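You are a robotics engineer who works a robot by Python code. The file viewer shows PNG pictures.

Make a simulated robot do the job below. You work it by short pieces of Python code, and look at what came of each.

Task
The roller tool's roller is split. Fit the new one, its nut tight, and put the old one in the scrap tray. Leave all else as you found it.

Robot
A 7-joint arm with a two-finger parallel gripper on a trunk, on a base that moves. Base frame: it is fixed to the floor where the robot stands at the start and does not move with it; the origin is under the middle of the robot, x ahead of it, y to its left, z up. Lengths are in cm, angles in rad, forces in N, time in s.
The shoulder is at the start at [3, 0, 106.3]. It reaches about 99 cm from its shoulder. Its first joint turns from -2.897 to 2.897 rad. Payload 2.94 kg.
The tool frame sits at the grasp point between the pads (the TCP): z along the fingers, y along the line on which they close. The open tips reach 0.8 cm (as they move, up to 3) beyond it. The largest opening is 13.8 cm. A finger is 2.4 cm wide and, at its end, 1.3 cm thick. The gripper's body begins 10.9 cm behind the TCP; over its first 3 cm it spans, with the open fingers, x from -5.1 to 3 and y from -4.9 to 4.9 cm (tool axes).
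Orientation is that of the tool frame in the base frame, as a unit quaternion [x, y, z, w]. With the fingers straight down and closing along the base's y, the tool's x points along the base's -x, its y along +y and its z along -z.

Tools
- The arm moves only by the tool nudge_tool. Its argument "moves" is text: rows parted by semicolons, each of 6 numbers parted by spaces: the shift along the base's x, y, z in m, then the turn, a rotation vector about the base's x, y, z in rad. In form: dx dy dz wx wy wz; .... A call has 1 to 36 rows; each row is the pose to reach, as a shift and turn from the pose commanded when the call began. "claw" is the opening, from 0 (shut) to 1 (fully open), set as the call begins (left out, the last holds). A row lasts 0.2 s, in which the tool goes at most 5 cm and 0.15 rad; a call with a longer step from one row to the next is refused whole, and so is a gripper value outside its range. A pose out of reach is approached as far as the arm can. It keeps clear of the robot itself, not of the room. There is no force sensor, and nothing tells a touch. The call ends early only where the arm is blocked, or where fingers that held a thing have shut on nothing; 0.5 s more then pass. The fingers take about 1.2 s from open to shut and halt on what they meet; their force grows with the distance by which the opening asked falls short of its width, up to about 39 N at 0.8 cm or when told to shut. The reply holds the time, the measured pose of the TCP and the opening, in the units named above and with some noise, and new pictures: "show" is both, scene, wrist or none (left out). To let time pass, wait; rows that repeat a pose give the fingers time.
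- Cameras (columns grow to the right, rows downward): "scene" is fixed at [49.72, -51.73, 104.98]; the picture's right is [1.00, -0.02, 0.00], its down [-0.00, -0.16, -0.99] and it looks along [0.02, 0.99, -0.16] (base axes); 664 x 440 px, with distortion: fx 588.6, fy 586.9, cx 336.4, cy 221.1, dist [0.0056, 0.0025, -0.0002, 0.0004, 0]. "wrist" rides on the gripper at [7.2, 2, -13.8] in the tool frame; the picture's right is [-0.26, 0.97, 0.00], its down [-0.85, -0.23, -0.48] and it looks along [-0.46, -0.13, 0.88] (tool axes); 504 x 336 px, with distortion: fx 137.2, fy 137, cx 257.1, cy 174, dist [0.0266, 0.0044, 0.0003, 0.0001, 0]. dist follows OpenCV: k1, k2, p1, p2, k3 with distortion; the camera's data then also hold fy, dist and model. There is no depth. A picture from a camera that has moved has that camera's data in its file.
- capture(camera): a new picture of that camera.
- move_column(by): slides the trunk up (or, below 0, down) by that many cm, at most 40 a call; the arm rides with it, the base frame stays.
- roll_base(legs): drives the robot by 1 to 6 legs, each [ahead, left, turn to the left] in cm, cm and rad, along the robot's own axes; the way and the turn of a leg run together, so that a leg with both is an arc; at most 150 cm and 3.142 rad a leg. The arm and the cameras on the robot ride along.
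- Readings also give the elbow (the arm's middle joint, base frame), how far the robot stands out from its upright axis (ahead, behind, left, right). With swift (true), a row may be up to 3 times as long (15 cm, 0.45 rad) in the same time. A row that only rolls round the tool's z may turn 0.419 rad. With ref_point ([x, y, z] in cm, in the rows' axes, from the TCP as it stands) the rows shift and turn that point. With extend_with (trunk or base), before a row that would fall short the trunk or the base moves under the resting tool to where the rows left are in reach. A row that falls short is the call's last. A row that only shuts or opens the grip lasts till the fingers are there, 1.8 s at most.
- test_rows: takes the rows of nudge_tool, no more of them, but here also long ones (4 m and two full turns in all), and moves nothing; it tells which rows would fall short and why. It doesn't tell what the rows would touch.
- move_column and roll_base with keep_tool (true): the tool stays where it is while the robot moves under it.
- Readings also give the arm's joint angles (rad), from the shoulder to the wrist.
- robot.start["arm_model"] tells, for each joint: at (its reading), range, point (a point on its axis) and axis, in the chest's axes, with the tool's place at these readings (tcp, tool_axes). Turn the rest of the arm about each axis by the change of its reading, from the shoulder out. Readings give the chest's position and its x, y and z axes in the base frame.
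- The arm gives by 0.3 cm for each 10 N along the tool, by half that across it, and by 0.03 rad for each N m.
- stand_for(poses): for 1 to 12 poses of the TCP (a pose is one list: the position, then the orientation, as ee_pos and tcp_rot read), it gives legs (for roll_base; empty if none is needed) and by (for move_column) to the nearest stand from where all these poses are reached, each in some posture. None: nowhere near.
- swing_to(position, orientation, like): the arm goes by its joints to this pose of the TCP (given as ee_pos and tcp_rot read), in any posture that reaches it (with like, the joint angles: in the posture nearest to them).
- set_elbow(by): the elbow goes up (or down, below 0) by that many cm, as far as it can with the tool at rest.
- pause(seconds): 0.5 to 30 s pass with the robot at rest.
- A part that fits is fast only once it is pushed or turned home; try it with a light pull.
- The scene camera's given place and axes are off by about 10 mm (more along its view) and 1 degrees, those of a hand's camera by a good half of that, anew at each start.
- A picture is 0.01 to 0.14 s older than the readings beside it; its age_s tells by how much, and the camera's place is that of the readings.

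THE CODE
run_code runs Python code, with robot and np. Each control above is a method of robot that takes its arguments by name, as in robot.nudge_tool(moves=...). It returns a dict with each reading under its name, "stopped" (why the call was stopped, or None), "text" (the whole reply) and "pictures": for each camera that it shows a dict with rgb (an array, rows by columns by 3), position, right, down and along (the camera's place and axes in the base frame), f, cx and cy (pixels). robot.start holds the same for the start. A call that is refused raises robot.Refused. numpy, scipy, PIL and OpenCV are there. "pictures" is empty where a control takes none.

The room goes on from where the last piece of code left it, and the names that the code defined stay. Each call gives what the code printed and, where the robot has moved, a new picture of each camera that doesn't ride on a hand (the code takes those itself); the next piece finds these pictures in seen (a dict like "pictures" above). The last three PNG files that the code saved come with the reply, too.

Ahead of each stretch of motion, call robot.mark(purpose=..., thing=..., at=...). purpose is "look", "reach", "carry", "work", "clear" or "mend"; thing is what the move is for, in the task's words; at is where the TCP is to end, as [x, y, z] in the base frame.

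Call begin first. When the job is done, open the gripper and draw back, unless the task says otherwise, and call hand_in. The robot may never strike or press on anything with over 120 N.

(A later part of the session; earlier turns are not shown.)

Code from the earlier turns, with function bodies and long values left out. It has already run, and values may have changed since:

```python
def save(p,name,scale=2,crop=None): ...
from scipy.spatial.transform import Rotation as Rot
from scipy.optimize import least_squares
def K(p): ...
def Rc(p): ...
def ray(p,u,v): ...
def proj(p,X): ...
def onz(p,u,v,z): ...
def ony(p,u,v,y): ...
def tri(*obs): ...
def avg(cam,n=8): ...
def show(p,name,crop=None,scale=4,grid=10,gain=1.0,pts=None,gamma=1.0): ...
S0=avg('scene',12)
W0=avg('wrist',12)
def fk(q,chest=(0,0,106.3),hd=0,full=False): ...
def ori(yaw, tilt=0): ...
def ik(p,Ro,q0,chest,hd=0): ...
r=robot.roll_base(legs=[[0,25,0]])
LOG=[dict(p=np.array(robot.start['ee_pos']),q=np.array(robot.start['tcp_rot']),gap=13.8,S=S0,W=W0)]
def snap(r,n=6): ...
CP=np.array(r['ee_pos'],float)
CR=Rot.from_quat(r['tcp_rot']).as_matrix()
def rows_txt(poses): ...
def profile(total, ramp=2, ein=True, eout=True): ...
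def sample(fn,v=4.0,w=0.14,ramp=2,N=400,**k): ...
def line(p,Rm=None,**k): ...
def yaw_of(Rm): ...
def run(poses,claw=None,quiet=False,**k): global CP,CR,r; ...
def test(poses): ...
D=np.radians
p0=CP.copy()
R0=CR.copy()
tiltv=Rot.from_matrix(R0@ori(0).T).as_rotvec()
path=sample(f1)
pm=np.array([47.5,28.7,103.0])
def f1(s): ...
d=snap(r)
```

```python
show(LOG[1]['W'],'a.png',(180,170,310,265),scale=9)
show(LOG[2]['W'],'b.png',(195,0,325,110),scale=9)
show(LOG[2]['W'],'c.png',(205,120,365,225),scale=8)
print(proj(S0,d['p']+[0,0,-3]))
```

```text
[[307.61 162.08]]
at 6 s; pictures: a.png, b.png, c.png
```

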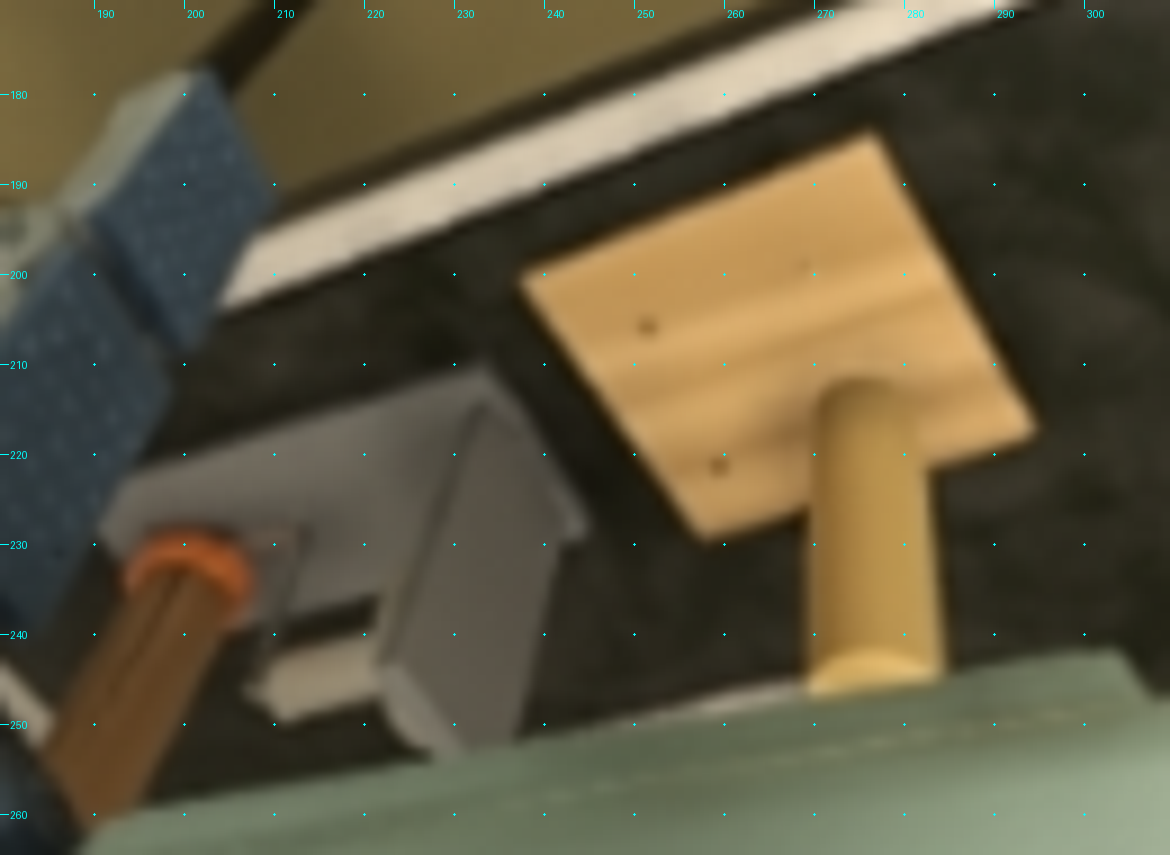

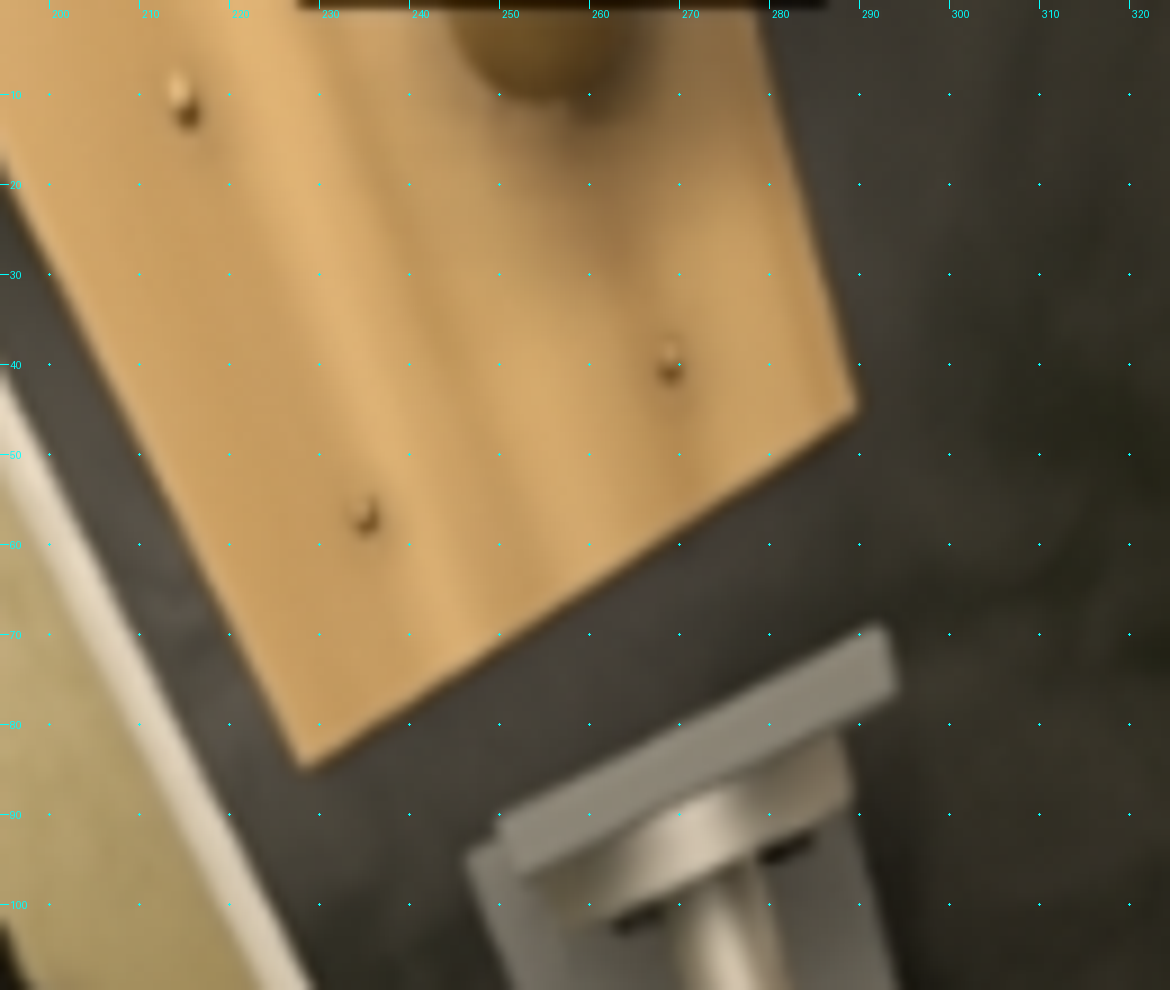

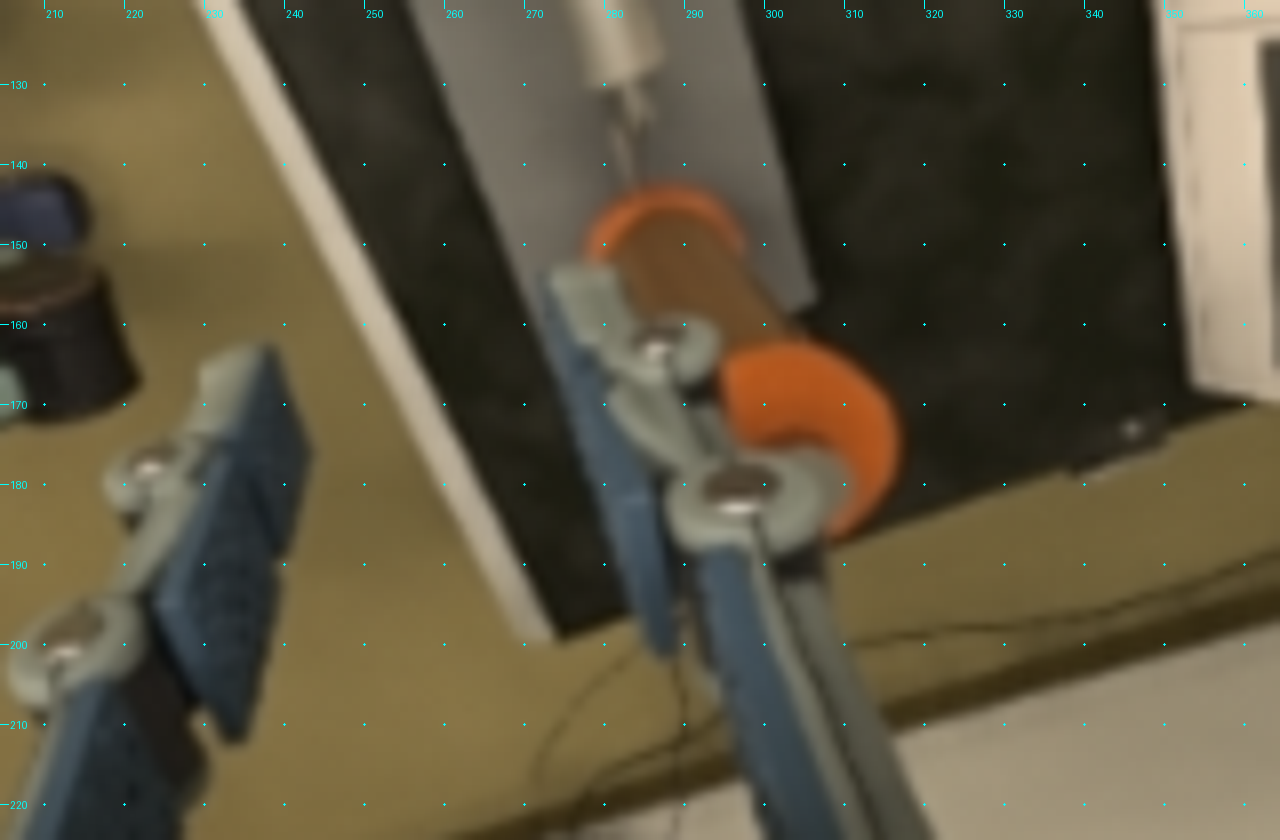

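```python
OBS={ # name: {view:(u,v)}; 'S' = scene, int = wrist snap
'bNL':{'S':(281.5,307.7),0:(300.8,188.8),1:(237,200.3),2:(228.2,85.6)},
'bFL':{'S':(269.3,281.7),1:(276.6,183.7)},
'bNR':{0:(316.8,222.3),1:(257.8,230.2),2:(290.2,45)},
'bFR':{1:(295.2,217.7)},
'peg1':{'S':(304.3,298),0:(316.2,194.7),1:(251.5,206),2:(235,56.5)},
'peg2':{0:(320.9,212.9),1:(259.5,221.5),2:(268.9,39.8)},
'peg3':{'S':(296.8,285.8),1:(268.8,199),2:(214.9,10.8)},
'sNL':{'S':(325.3,371.3),0:(238.3,216)},
'sNR':{'S':(411.2,366),2:(306.8,157.2)},
'sFL':{'S':(304.3,310.8),0:(294.5,198.8),1:(233.3,209.8),2:(246,94.8)},
'uNL':{'S':(314.8,229),1:(221.5,244.2),2:(252.2,97.2)},
'tNL':{'S':(262,255),0:(427.5,148)},
'tNR':{'S':(313.7,253.3),0:(427.5,181.5)},
'mFL':{'S':(253.6,268.4),0:(405,144)},
}
TOOLOBS=[(2,(0,0,3.0),(305.7,162.0))]
def corr(p,x):
    q=dict(p);Rr=Rc(p);U,_,Vt=np.linalg.svd(Rr);Rr=U@Vt
    q['position']=np.array(p['position'])+Rr.T@x[:3]
    Rn=Rot.from_rotvec(x[3:6]).as_matrix().T@Rr
    q['right'],q['down'],q['along']=Rn; return q
def cam(v,x): return corr(S0,x[:6]) if v=='S' else corr(LOG[v]['W'],x[6:12])
names=[k for k in OBS if len(OBS[k])>1]
X0=np.array([tri(*[(cam(v,np.zeros(12)),*uv) for v,uv in OBS[k].items()])[0] for k in names])
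def res(x):
    out=[x[:3]/np.array([.7,.7,1.2]),x[3:6]/0.012,x[6:9]/.45,x[9:12]/0.008]
    cs={v:cam(v,x) for v in ['S']+list(range(len(LOG)))}
    for i,k in enumerate(names):
        for v,uv in OBS[k].items(): out.append((proj(cs[v],x[12+3*i:15+3*i])[0]-uv)/.4)
    for i,t,uv in TOOLOBS: out.append((proj(cs['S'],LOG[i]['p']+Rot.from_quat(LOG[i]['q']).apply(t))[0]-uv)/.6)
    return np.concatenate(out)
sol=least_squares(res,np.r_[np.zeros(12),X0.ravel()],loss='soft_l1'); XC=sol.x[:12]
print(XC[:3],np.degrees(XC[3:6]),XC[6:9],np.degrees(XC[9:12]),np.sqrt(np.mean(sol.fun**2)))
for i,k in enumerate(names): print(k,sol.x[12+3*i:15+3*i])
print(tri((cam('S',XC),361.3,335),(cam(0,XC),253.7,226.5),(cam(1,XC),200.3,235),(cam(2,XC),287.6,151.7)))
print(ony(cam('S',XC),363.5,210.8,20.6))
```

```text
[-0.05 -0.09 -2.47] [-0.24  0.35 -0.16] [-0.28 -0.31 -1.1 ] [-0.33  0.33  0.03] 0.5856884346911339
bNL [43.13 41.53 74.62]
bFL [39.61 58.47 74.49]
bNR [59.7  44.97 75.31]
peg1 [46.84 46.44 74.81]
peg2 [55.22 47.09 75.17]
peg3 [45.2  54.15 74.87]
sNL [50.26 14.59 75.08]
sNR [61.18 16.22 74.98]
sFL [47.03 38.46 75.03]
uNL [48.82 37.24 88.93]
tNL [36.63 75.31 76.11]
tNR [48.14 77.37 75.94]
mFL [35.08 71.93 73.86]
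(array([55.  , 20.42, 77.54]), [0.11, 0.24, 0.18, 0.34])
[55.21 20.6  94.3 ]
at 6 s; pictures: none, as the robot has not moved
```

```python
run(line([54.95,20.55,99.0],ori(D(-172.8))))
d=snap(r)
show(d['W'],'a.png',(200,115,320,215),scale=10)
show(d['S'],'b.png',(310,130,420,240),scale=9,gain=1.4)
show(d['W'],'c.png',scale=2.5,grid=20)
```

```text
rows 13 t 9.0 stopped None pos [54.86, 20.52, 99.04] err [-0.09 -0.03  0.04] roterr(mrad) [-2.25  3.87  0.42] yaw -172.8 gap 4.61 j [-0.178, 0.471, -0.358, 1.538, 0.171, 1.168, 2.803] chest [0.16, 25.06, 106.3]
snap 3
at 9 s; pictures: scene, a.png, b.png, c.png
```

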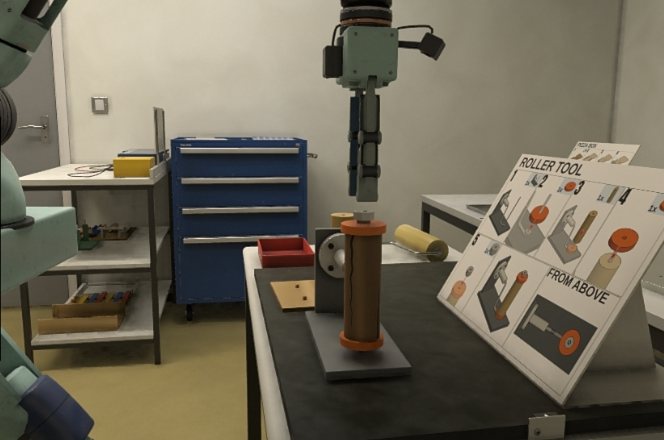

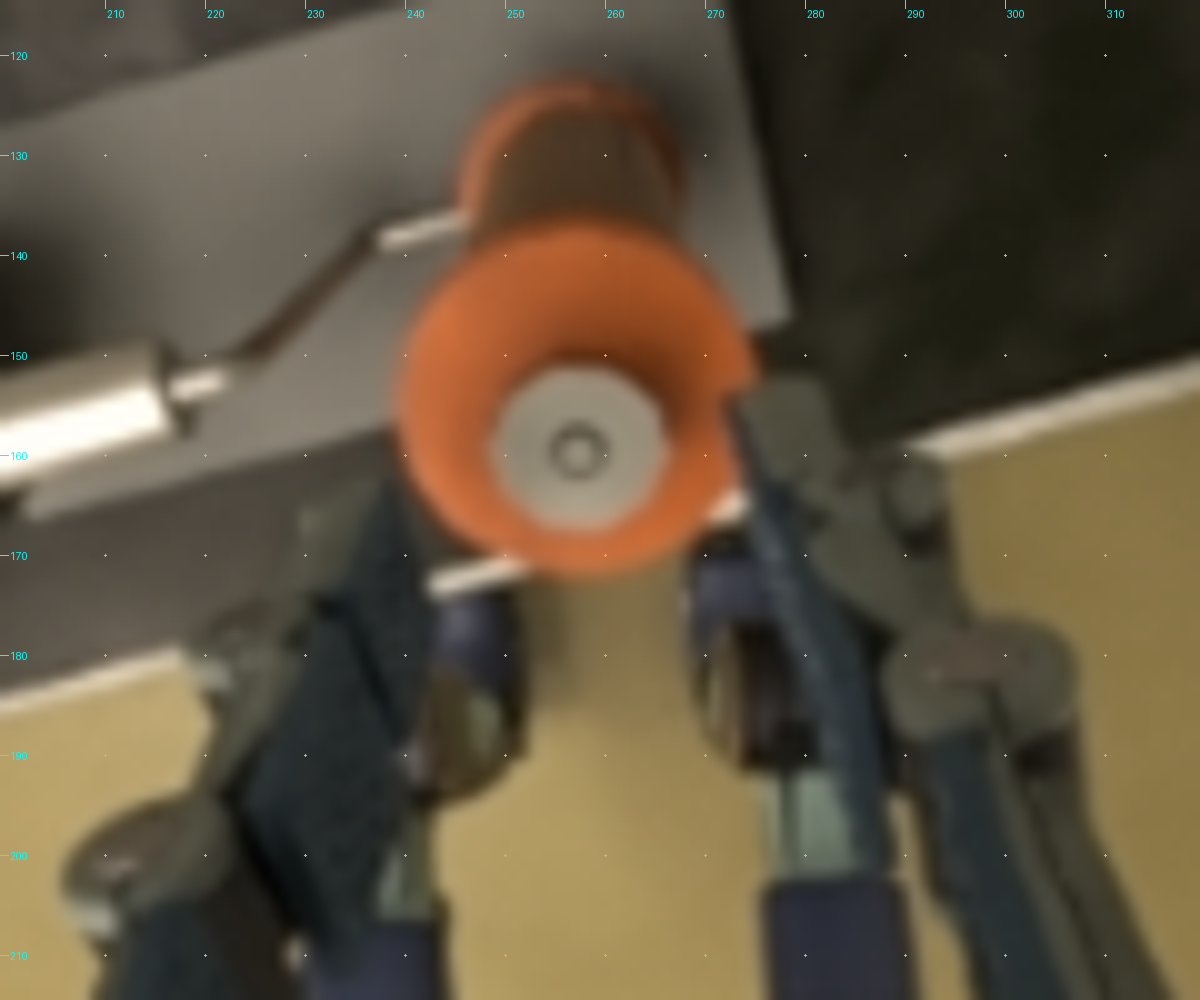

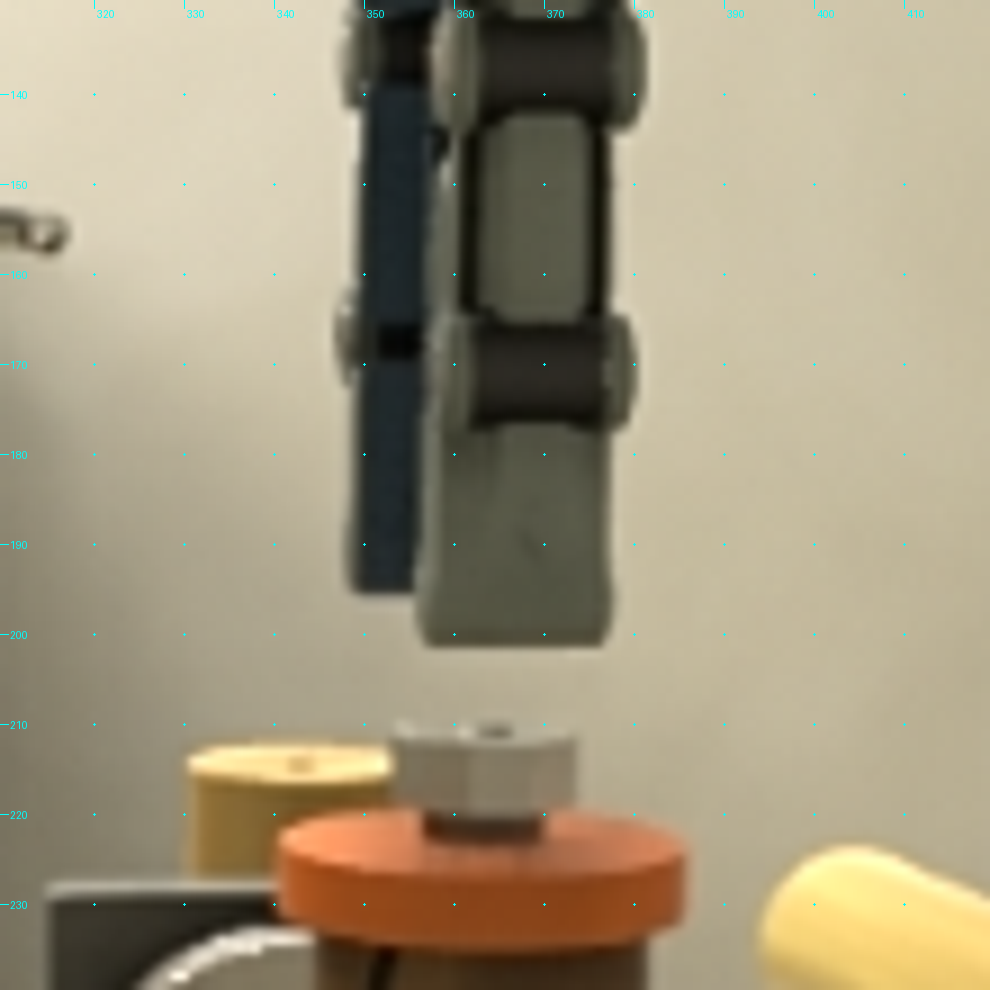

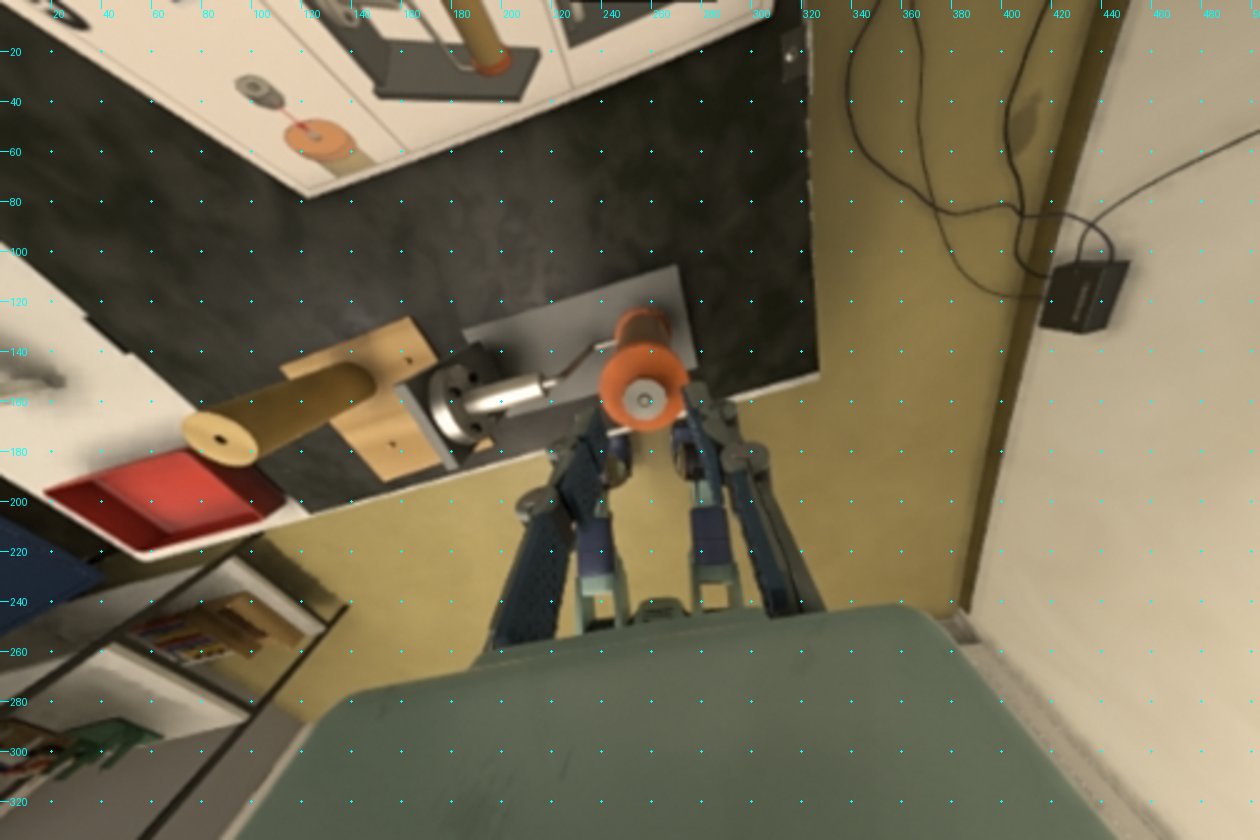

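```python
show(LOG[3]['W'],'a.png',(60,115,210,205),scale=8,gain=1.3)
show(LOG[3]['W'],'b.png',(220,95,340,195),scale=10,gain=1.8)
show(LOG[3]['W'],'c.png',(0,160,140,235),scale=8)
def tool2w(i,t): return LOG[i]['p']+Rot.from_quat(LOG[i]['q']).apply(t)
for t in [(1.2,-2.3,3),(-1.2,-2.3,3),(1.2,2.3,3),(0,0,4.6)]: print(t,proj(LOG[3]['W'],tool2w(3,t)),proj(cam(3,XC),tool2w(3,t)))
for i in range(4):
    Rt=Rot.from_quat(LOG[i]['q']).as_matrix(); print(Rt.T@(LOG[i]['W']['position']-LOG[i]['p']), (Rc(LOG[i]['W'])@Rt).round(4).tolist())
```

```text
(1.2, -2.3, 3) [[238.68 161.8 ]] [[240.89 163.93]]
(-1.2, -2.3, 3) [[244.27 177.1 ]] [[246.04 178.26]]
(1.2, 2.3, 3) [[273.   153.04]] [[273.29 155.77]]
(0, 0, 4.6) [[257.92 160.94]] [[258.89 162.88]]
[  7.27   2.14 -13.56] [[-0.2635, 0.9647, 0.0014], [-0.8483, -0.2309, -0.4765], [-0.4594, -0.1266, 0.8791]]
[  7.14   1.98 -13.79] [[-0.2635, 0.9647, -0.0025], [-0.8481, -0.233, -0.4758], [-0.4596, -0.1233, 0.8795]]
[  7.31   1.98 -13.64] [[-0.2624, 0.965, 0.0022], [-0.8504, -0.2302, -0.4731], [-0.456, -0.1261, 0.881]]
[  7.46   1.92 -13.62] [[-0.2628, 0.9648, 0.0007], [-0.8489, -0.2309, -0.4753], [-0.4585, -0.1254, 0.8799]]
at 9 s; pictures: a.png, b.png, c.png
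```

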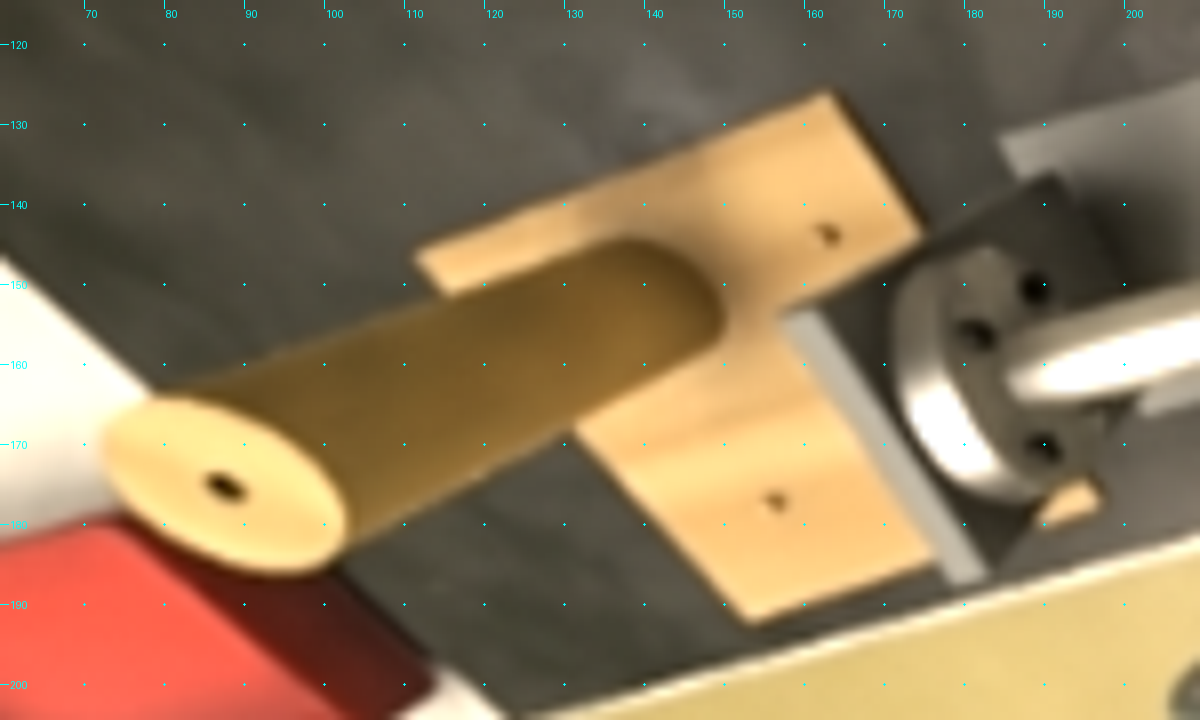

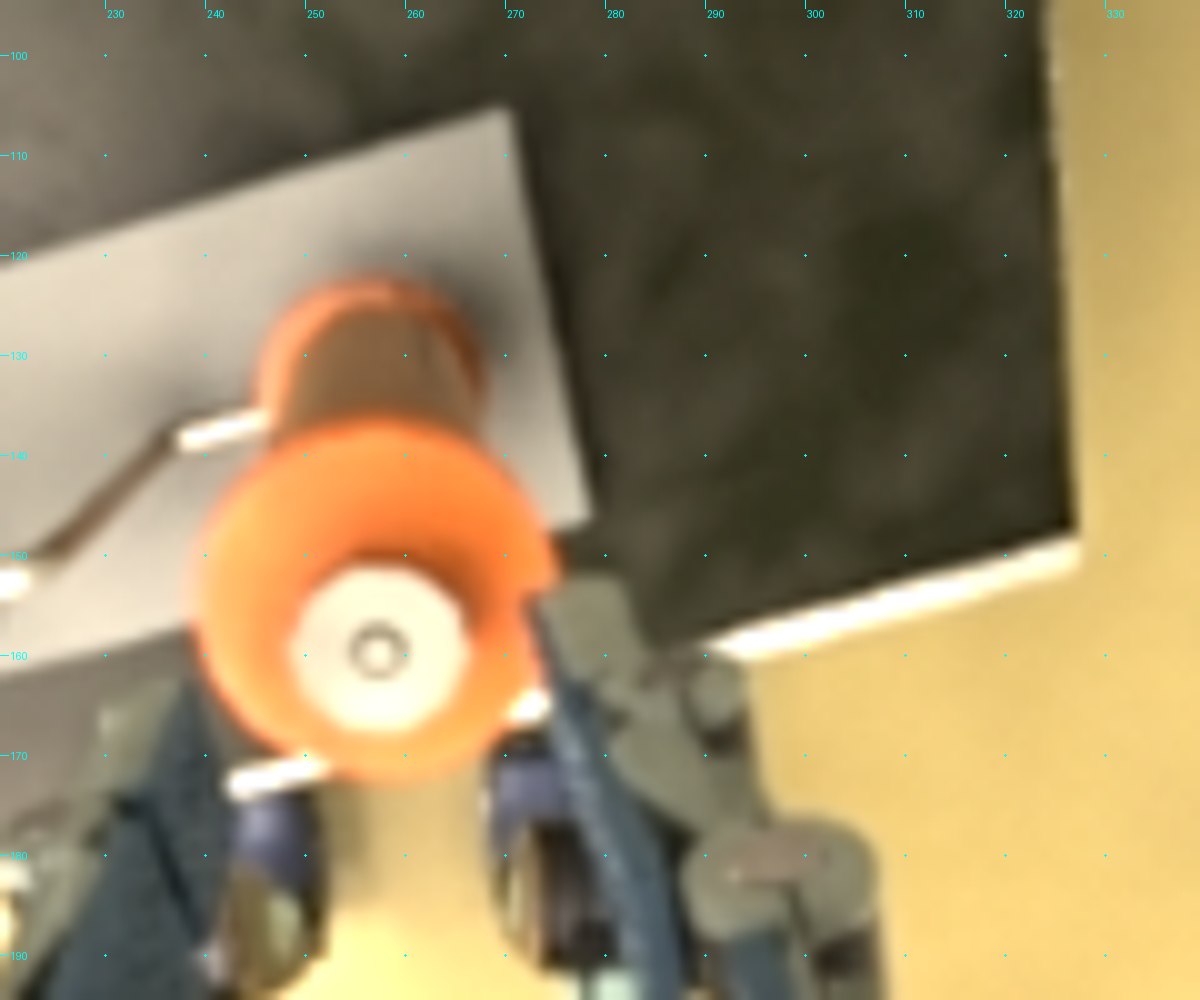

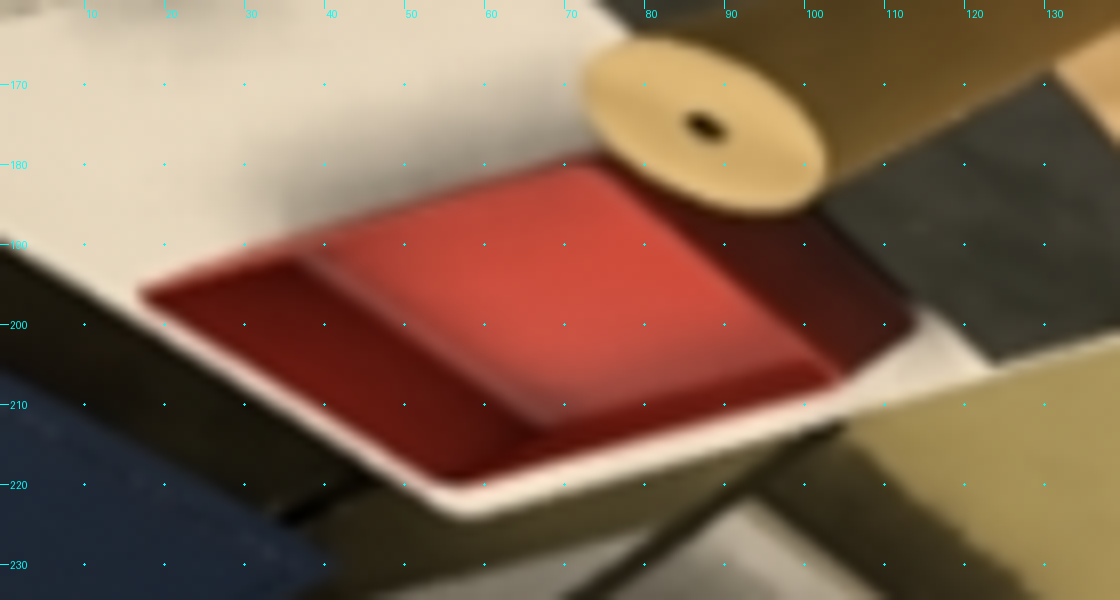

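```python
for i in range(3):
    c=robot.capture(camera='wrist')['pictures']['wrist']; print(c['position'],c['along'].round(4).tolist())
print(LOG[3]['W']['position'])
add={'bNR':(163.3,125.3),'bFR':(110.5,146.5),'bFL':(153.2,192.9),'peg2':(163,143.9),'peg3':(156.5,177.2),'uNL':(182.8,186.5),'sNR':(270.6,104.8),'sNL':(278.8,146.3),'tNL':(105,207.5),'tNR':(73,178.3),'mFL':(123.7,205.5),'bNL':(197.5,177.8)}
for k,uv in add.items(): OBS[k][3]=uv
OBS['tFL']={'S':(257.3,238.3),3:(55.5,221)}; OBS['tFR']={'S':(303.3,236.7),3:(15.8,196)}
OBS['newtop']={'S':(342.7,214.4),3:(87.7,175.4)}
OBS['nut']={'S':(363.5,210.8),3:(257.4,159.6)}
OBS['mNL']={2:(274,199.8),3:(327,147.7)}
OBS['sFR']={1:(245,228.5),3:(184,131.7),0:(303,220.5)}
TOOLOBS=[(2,(0,0,3.0),(305.7,161.3)),(3,(0,0,3.0),(362.2,198.3)),(0,(0,-6.9,.8),(104.8,138.8)),(0,(0,6.9,.8),(141.8,143.8))]
WT=[((1.2,-2.25,3),(238.3,162.3)),((-1.2,-2.25,3),(243.5,176.6)),((1.2,2.25,3),(272.0,153.9))]
TC=np.array([7.25,2.0,-13.7]); 
RT=np.mean([Rc(LOG[i]['W'])@Rot.from_quat(LOG[i]['q']).as_matrix() for i in range(4)],0);U,_,Vt=np.linalg.svd(RT);RT=U@Vt
WTOOL=dict(W0);WTOOL['position']=TC;WTOOL['right'],WTOOL['down'],WTOOL['along']=RT
def ba():
    global XC,PTS,sol
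    names=[k for k in OBS if len(OBS[k])>1]; views=sorted({v for k in names for v in OBS[k] if v!='S'})
    X0=np.array([tri(*[(cam(v,np.zeros(12)),*uv) for v,uv in OBS[k].items()])[0] for k in names]);n=len(names)
    def res(x):
        out=[x[:3]/np.array([.7,.7,1.2]),x[3:6]/0.012,x[6:9]/.45,x[9:12]/0.008]
        cs={'S':cam('S',x)}
        for j,v in enumerate(views):
            e=x[12+3*n+6*j:18+3*n+6*j]; cs[v]=corr(cam(v,x),e); out+=[e[:3]/.1,e[3:]/.003]
        P={k:x[12+3*i:15+3*i] for i,k in enumerate(names)}
        for v in cs:
            ks=[k for k in names if v in OBS[k]]
            out.append(((proj(cs[v],[P[k] for k in ks])-np.array([OBS[k][v] for k in ks]))/.4).ravel())
        for i,t,uv in TOOLOBS: out.append((proj(cs['S'],tool2w(i,t))[0]-uv)/.8)
        wt=corr(WTOOL,x[6:12])
        for t,uv in WT: out.append((proj(wt,t)[0]-uv)/.5)
        return np.concatenate(out)
    sol=least_squares(res,np.r_[np.zeros(12),X0.ravel(),np.zeros(6*len(views))],loss='soft_l1',x_scale='jac'); XC=sol.x[:12]
    print(XC[:3],np.degrees(XC[3:6]),XC[6:9],np.degrees(XC[9:12]),np.sqrt(np.mean(sol.fun**2)))
    PTS={k:sol.x[12+3*i:15+3*i] for i,k in enumerate(names)}
    for k in PTS: print(k,PTS[k])
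    print(sol.x[12+3*n:].reshape(-1,6)*[1,1,1,1000,1000,1000]); print(sol.fun[-14:])
ba()
SC=cam('S',XC); WC=corr(WTOOL,XC[6:12])
print('nut in tool',onz(WC,257.4,159.6,4.55), 'tips',[onz(WC,*uv,3) for t,uv in WT])
print('tip',ony(SC,362.2,198.3,20.55),'nut',ony(SC,363.5,210.8,20.55),'cap',ony(SC,363.2,223,20.55),ony(SC,363,231.3,20.55),'low',ony(SC,361.3,335,20.55))
```

```text
[ 62.56  19.58 112.63] [-0.474, 0.0648, -0.8782]
[ 62.56  19.58 112.63] [-0.474, 0.0648, -0.8782]
[ 62.56  19.58 112.63] [-0.474, 0.0648, -0.8782]
[ 62.56  19.58 112.63]
[-0.05 -0.32 -2.  ] [-0.42  0.31 -0.2 ] [-0.09 -0.22 -0.74] [-0.13  0.24 -0.14] 0.6633014681969042
bNL [43.12 41.55 74.58]
bFL [39.54 58.34 74.45]
bNR [59.85 45.   74.76]
bFR [56.2  61.73 74.62]
peg1 [46.8  46.42 74.76]
peg2 [55.2  47.11 74.93]
peg3 [45.17 54.12 74.79]
sNL [50.24 14.9  75.05]
sNR [61.11 16.38 75.02]
sFL [47.   38.48 75.01]
uNL [48.82 37.2  88.86]
tNL [36.66 75.28 75.94]
tNR [48.12 77.35 75.66]
mFL [35.08 71.87 73.73]
tFL [33.5  94.59 75.86]
tFR [45.18 95.63 76.1 ]
newtop [53.75 54.37 88.48]
nut [55.13 20.55 94.3 ]
mNL [47.17  0.3  72.99]
sFR [57.7  39.96 75.11]
[[-0.01  0.03 -0.04 -0.85  0.96  0.44]
 [-0.04  0.03  0.01 -0.75 -3.07  1.22]
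 [-0.05 -0.04 -0.03  1.22 -0.82  0.19]
 [-0.01  0.1   0.01 -1.82  0.8  -2.75]]
[-0.03  0.05 -0.99 -1.2   1.8   0.2  -1.96 -0.65  1.16 -0.76  1.4   0.13 -1.7  -0.21]
nut in tool [0.25 0.12 4.55] tips [array([ 1.17, -2.34,  3.  ]), array([-1.16, -2.34,  3.  ]), array([1.16, 2.36, 3.  ])]
tip [54.95 20.55 95.91] nut [55.14 20.55 94.3 ] cap [55.12 20.55 92.71] [55.11 20.55 91.63] low [55.05 20.55 77.61]
at 9 s; pictures: none, as the robot has not moved
```

```python
AXY=np.array([55.16,20.48])
run(line([*AXY,96.12],v=1.5))
run([(CP.copy(),CR.copy())],claw=0.0)
d=snap(r)
def look(d,sc=(310,150,420,250),wc=(215,125,305,205)):
    show(d['W'],'a.png',wc,scale=int(1000/(wc[2]-wc[0])),gain=1.2)
    show(d['S'],'b.png',sc,scale=int(1000/max(sc[2]-sc[0],sc[3]-sc[1])),gain=1.4)
    Rt=Rc(d['W']).T@RT; print('tcp from cam',d['W']['position']-Rt@TC,'err',d['W']['position']-Rt@TC-CP,1000*Rot.from_matrix(Rt@CR.T).as_rotvec())
look(d)
```

```text
rows 4 t 10.2 stopped None pos [55.15, 20.55, 96.27] err [-0.01  0.07  0.15] roterr(mrad) [-2.12  1.87  0.42] yaw -172.8 gap 4.61 j [-0.175, 0.504, -0.353, 1.571, 0.185, 1.101, 2.789] chest [0.15, 25.06, 106.3]
rows 1 t 10.9 stopped None pos [55.15, 20.5, 96.28] err [-0.01  0.02  0.16] roterr(mrad) [-4.12  1.74  0.42] yaw -172.8 gap 2.7 j [-0.175, 0.503, -0.353, 1.571, 0.185, 1.101, 2.789] chest [0.15, 25.05, 106.3]
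snap 4
tcp from cam [55.16 20.42 96.18] err [-0.   -0.06  0.06] [-3.97  2.53  2.29]
at 11 s; pictures: scene, a.png, b.png
```

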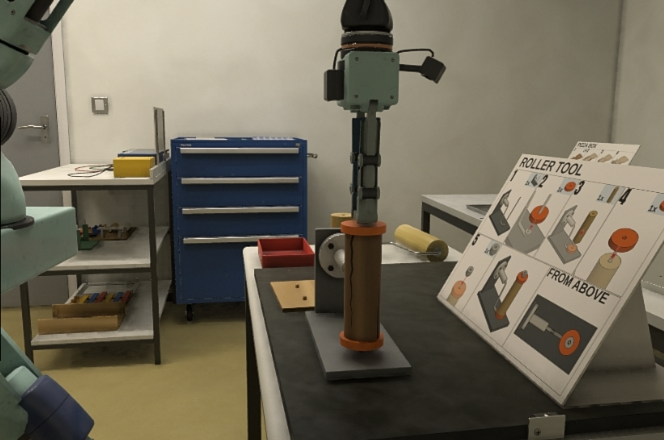

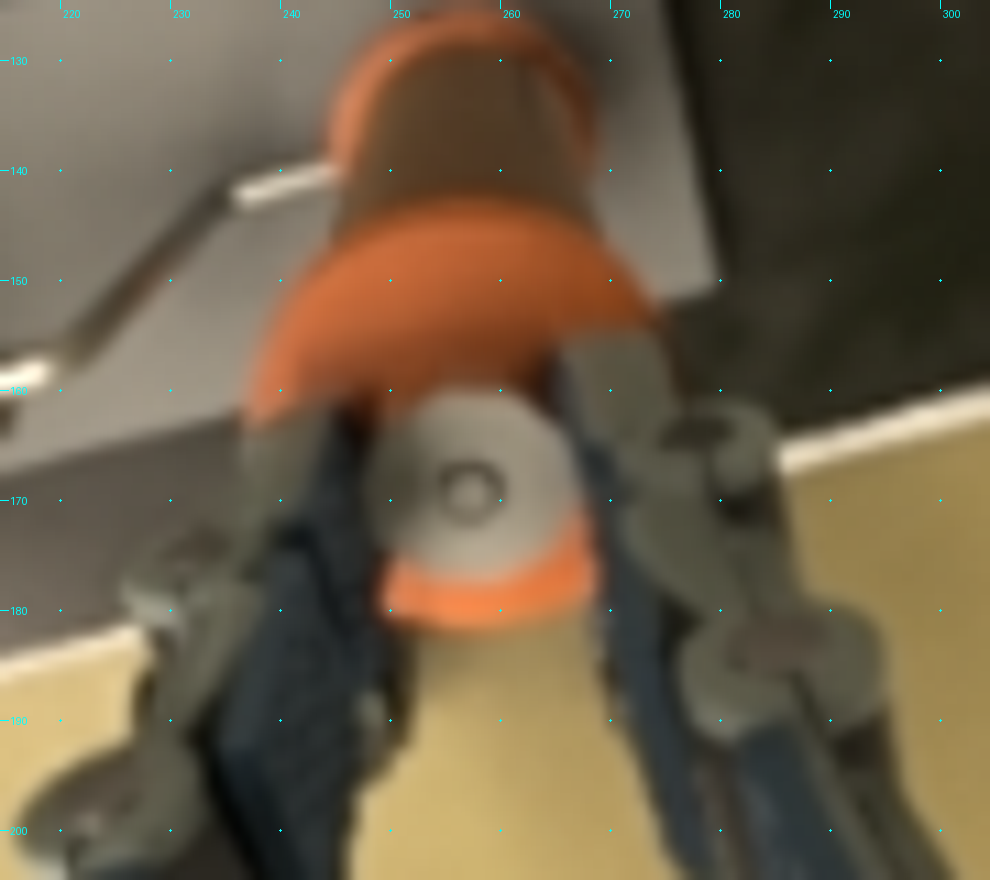

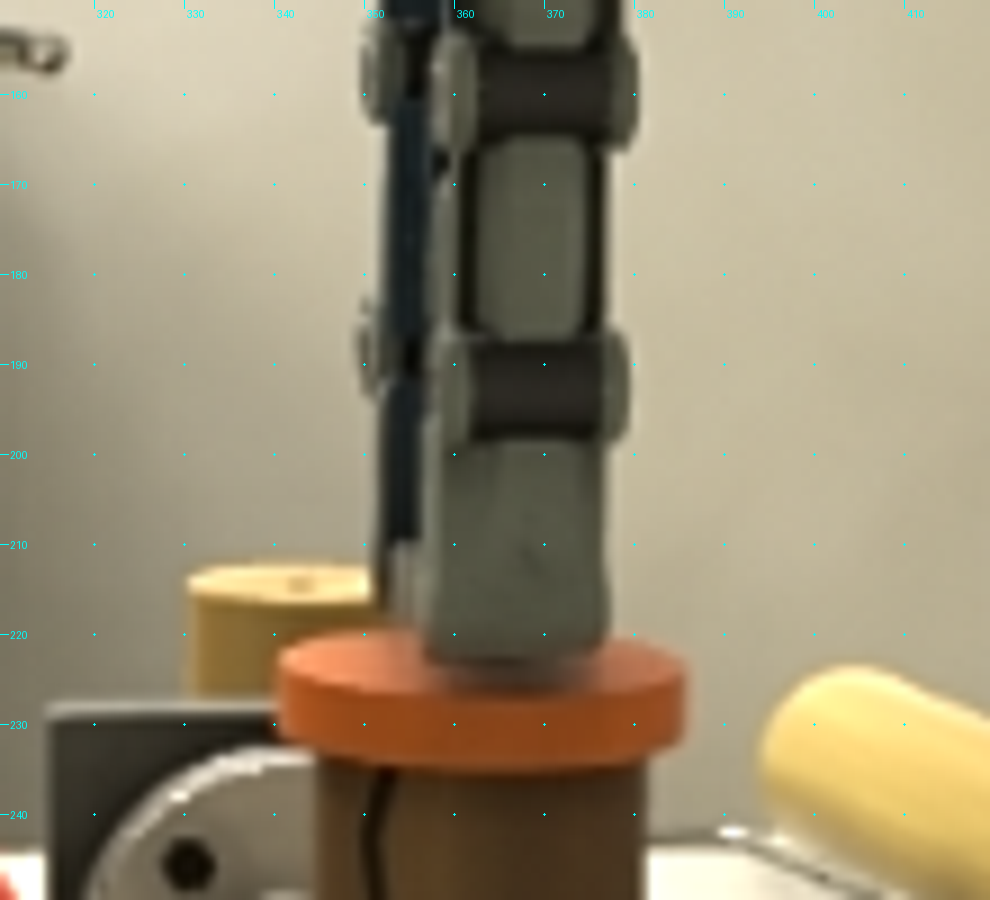

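```python
print(onz(WC,257.2,169.2,1.8))
def spin(ang,dz=0,dxy=(0,0),claw=None,w=0.40,ramp=1,pre=0,post=0,**k):
    global CP,CR,r
    fs=np.r_[np.zeros(pre),profile(abs(ang)/w,ramp,**k),np.ones(post)]
    txt='; '.join('%.6f %.6f %.6f 0 0 %.5f'%(f*dxy[0]/100,f*dxy[1]/100,f*dz/100,f*ang) for f in fs)
    a=dict(moves=txt)
    if claw is not None: a['claw']=float(claw)
    r=robot.nudge_tool(**a)
    CP=CP+[dxy[0],dxy[1],dz];CR=Rot.from_euler('z',ang).as_matrix()@CR
    Rm=Rot.from_quat(r['tcp_rot']).as_matrix()
    print('spin rows',len(fs),'t',r['time_s'],'stopped',r['stopped'],'pos',r['ee_pos'],'err',np.array(r['ee_pos'])-CP,'roterr(mrad)',1000*Rot.from_matrix(Rm@CR.T).as_rotvec(),'yaw %.1f'%np.degrees(yaw_of(Rm)),'gap',r['finger_gap'],'j',r['joint angles'])
    if r['stopped']: print(r['text'])
    return r
robot.mark(purpose='work',thing='the nut (unscrew)',at=CP.tolist())
spin(D(86.5),dz=0.04,pre=1)
d=snap(r);look(d)
```

```text
[0.06 0.03 1.8 ]
spin rows 6 t 12.5 stopped None pos [55.12, 20.52, 96.31] err [-0.04  0.04  0.15] roterr(mrad) [-2.64 -5.74  0.46] yaw -86.3 gap 2.7 j [0.035, 0.478, -0.065, 1.578, 0.03, 1.082, 1.4]
snap 5
tcp from cam [54.99 20.54 96.19] err [-0.17  0.06  0.03] [-4.82 -4.46  0.44]
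at 12 s; pictures: scene, a.png, b.png
```

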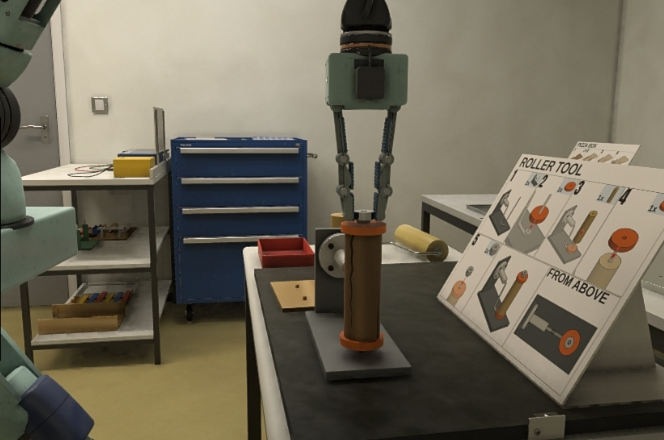

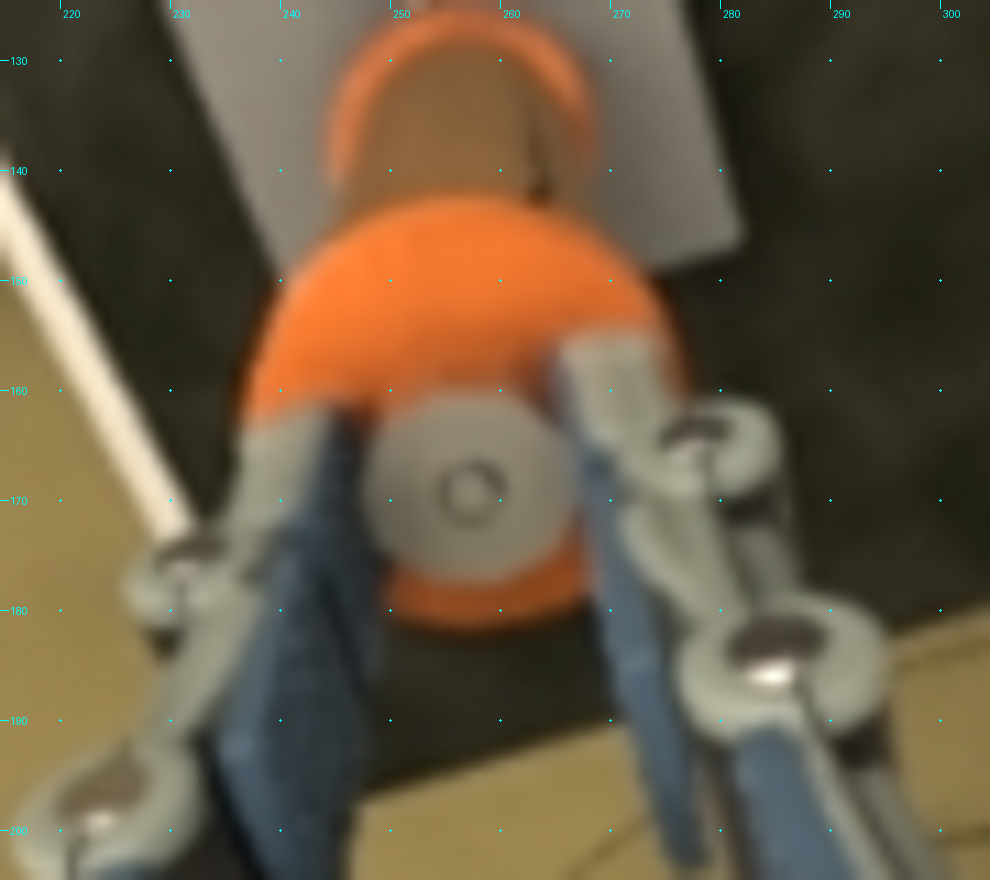

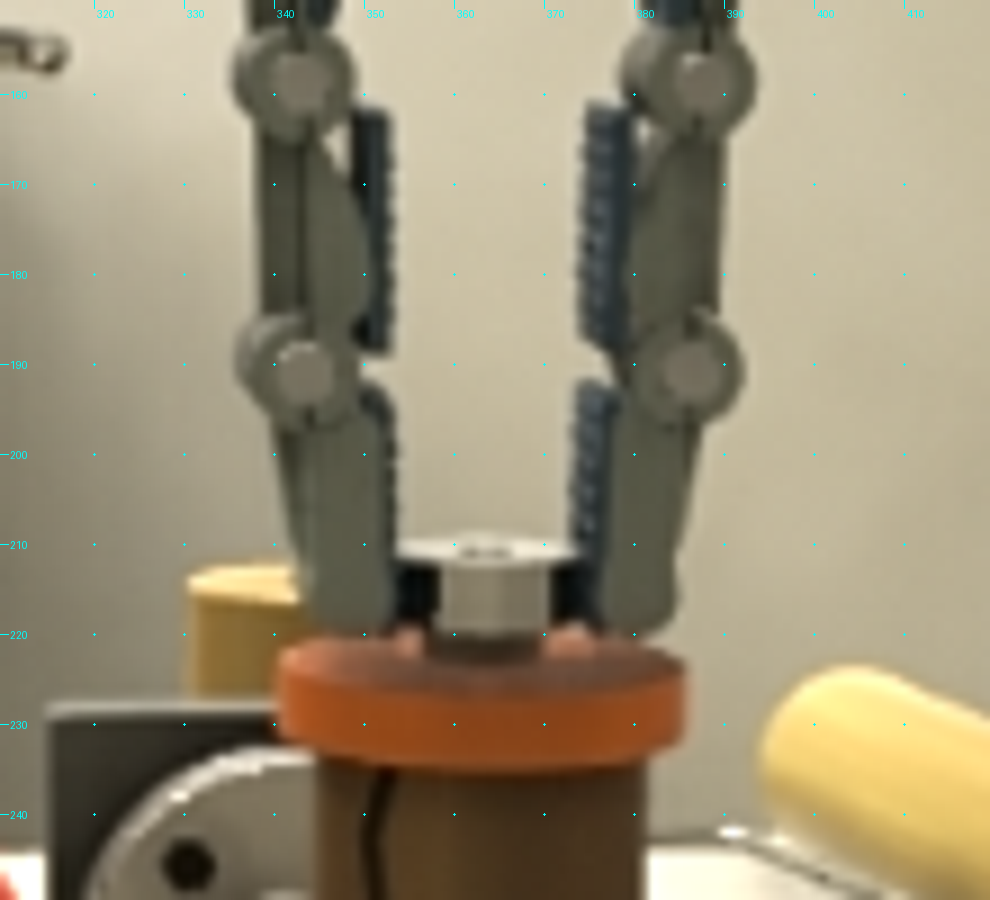

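```python
spin(D(228.5),dz=0.15)
TURN=315
d=snap(r);look(d)
def col(p,u0,u1,v0,v1): return p['rgb'][v0:v1,u0:u1].mean((1,2))
for i in (0,5,6): print(i,col(LOG[i]['S'],362,366,204,228).round(0))
```

```text
spin rows 11 t 15.0 stopped None pos [55.02, 20.41, 96.31] err [-0.14 -0.07 -0.  ] roterr(mrad) [-1.89  0.65  1.68] yaw 142.3 gap 2.7 j [0.628, 0.599, 0.785, 1.571, -0.452, 1.161, -2.234]
snap 6
tcp from cam [55.23 20.53 96.34] err [0.07 0.05 0.03] [-2.22  0.66  0.93]
0 [122. 121. 121. 120. 119. 128. 144. 116. 141.  87.  81.  83.  83.  83.  83.  84.  68.  36.  31.  40.  71.  83.  80.  67.]
5 [123. 123. 122. 120. 120. 138. 142. 111. 123.  90.  87.  87.  86.  84.  85.  86.  59.  31.  29.  34.  50.  56.  54.  53.]
6 [54. 55. 54. 54. 55. 61. 58. 59. 57. 56. 57. 58. 58. 58. 56. 55. 51. 42. 28. 26. 38. 43. 40. 46.]
at 15 s; pictures: scene, a.png, b.png
```

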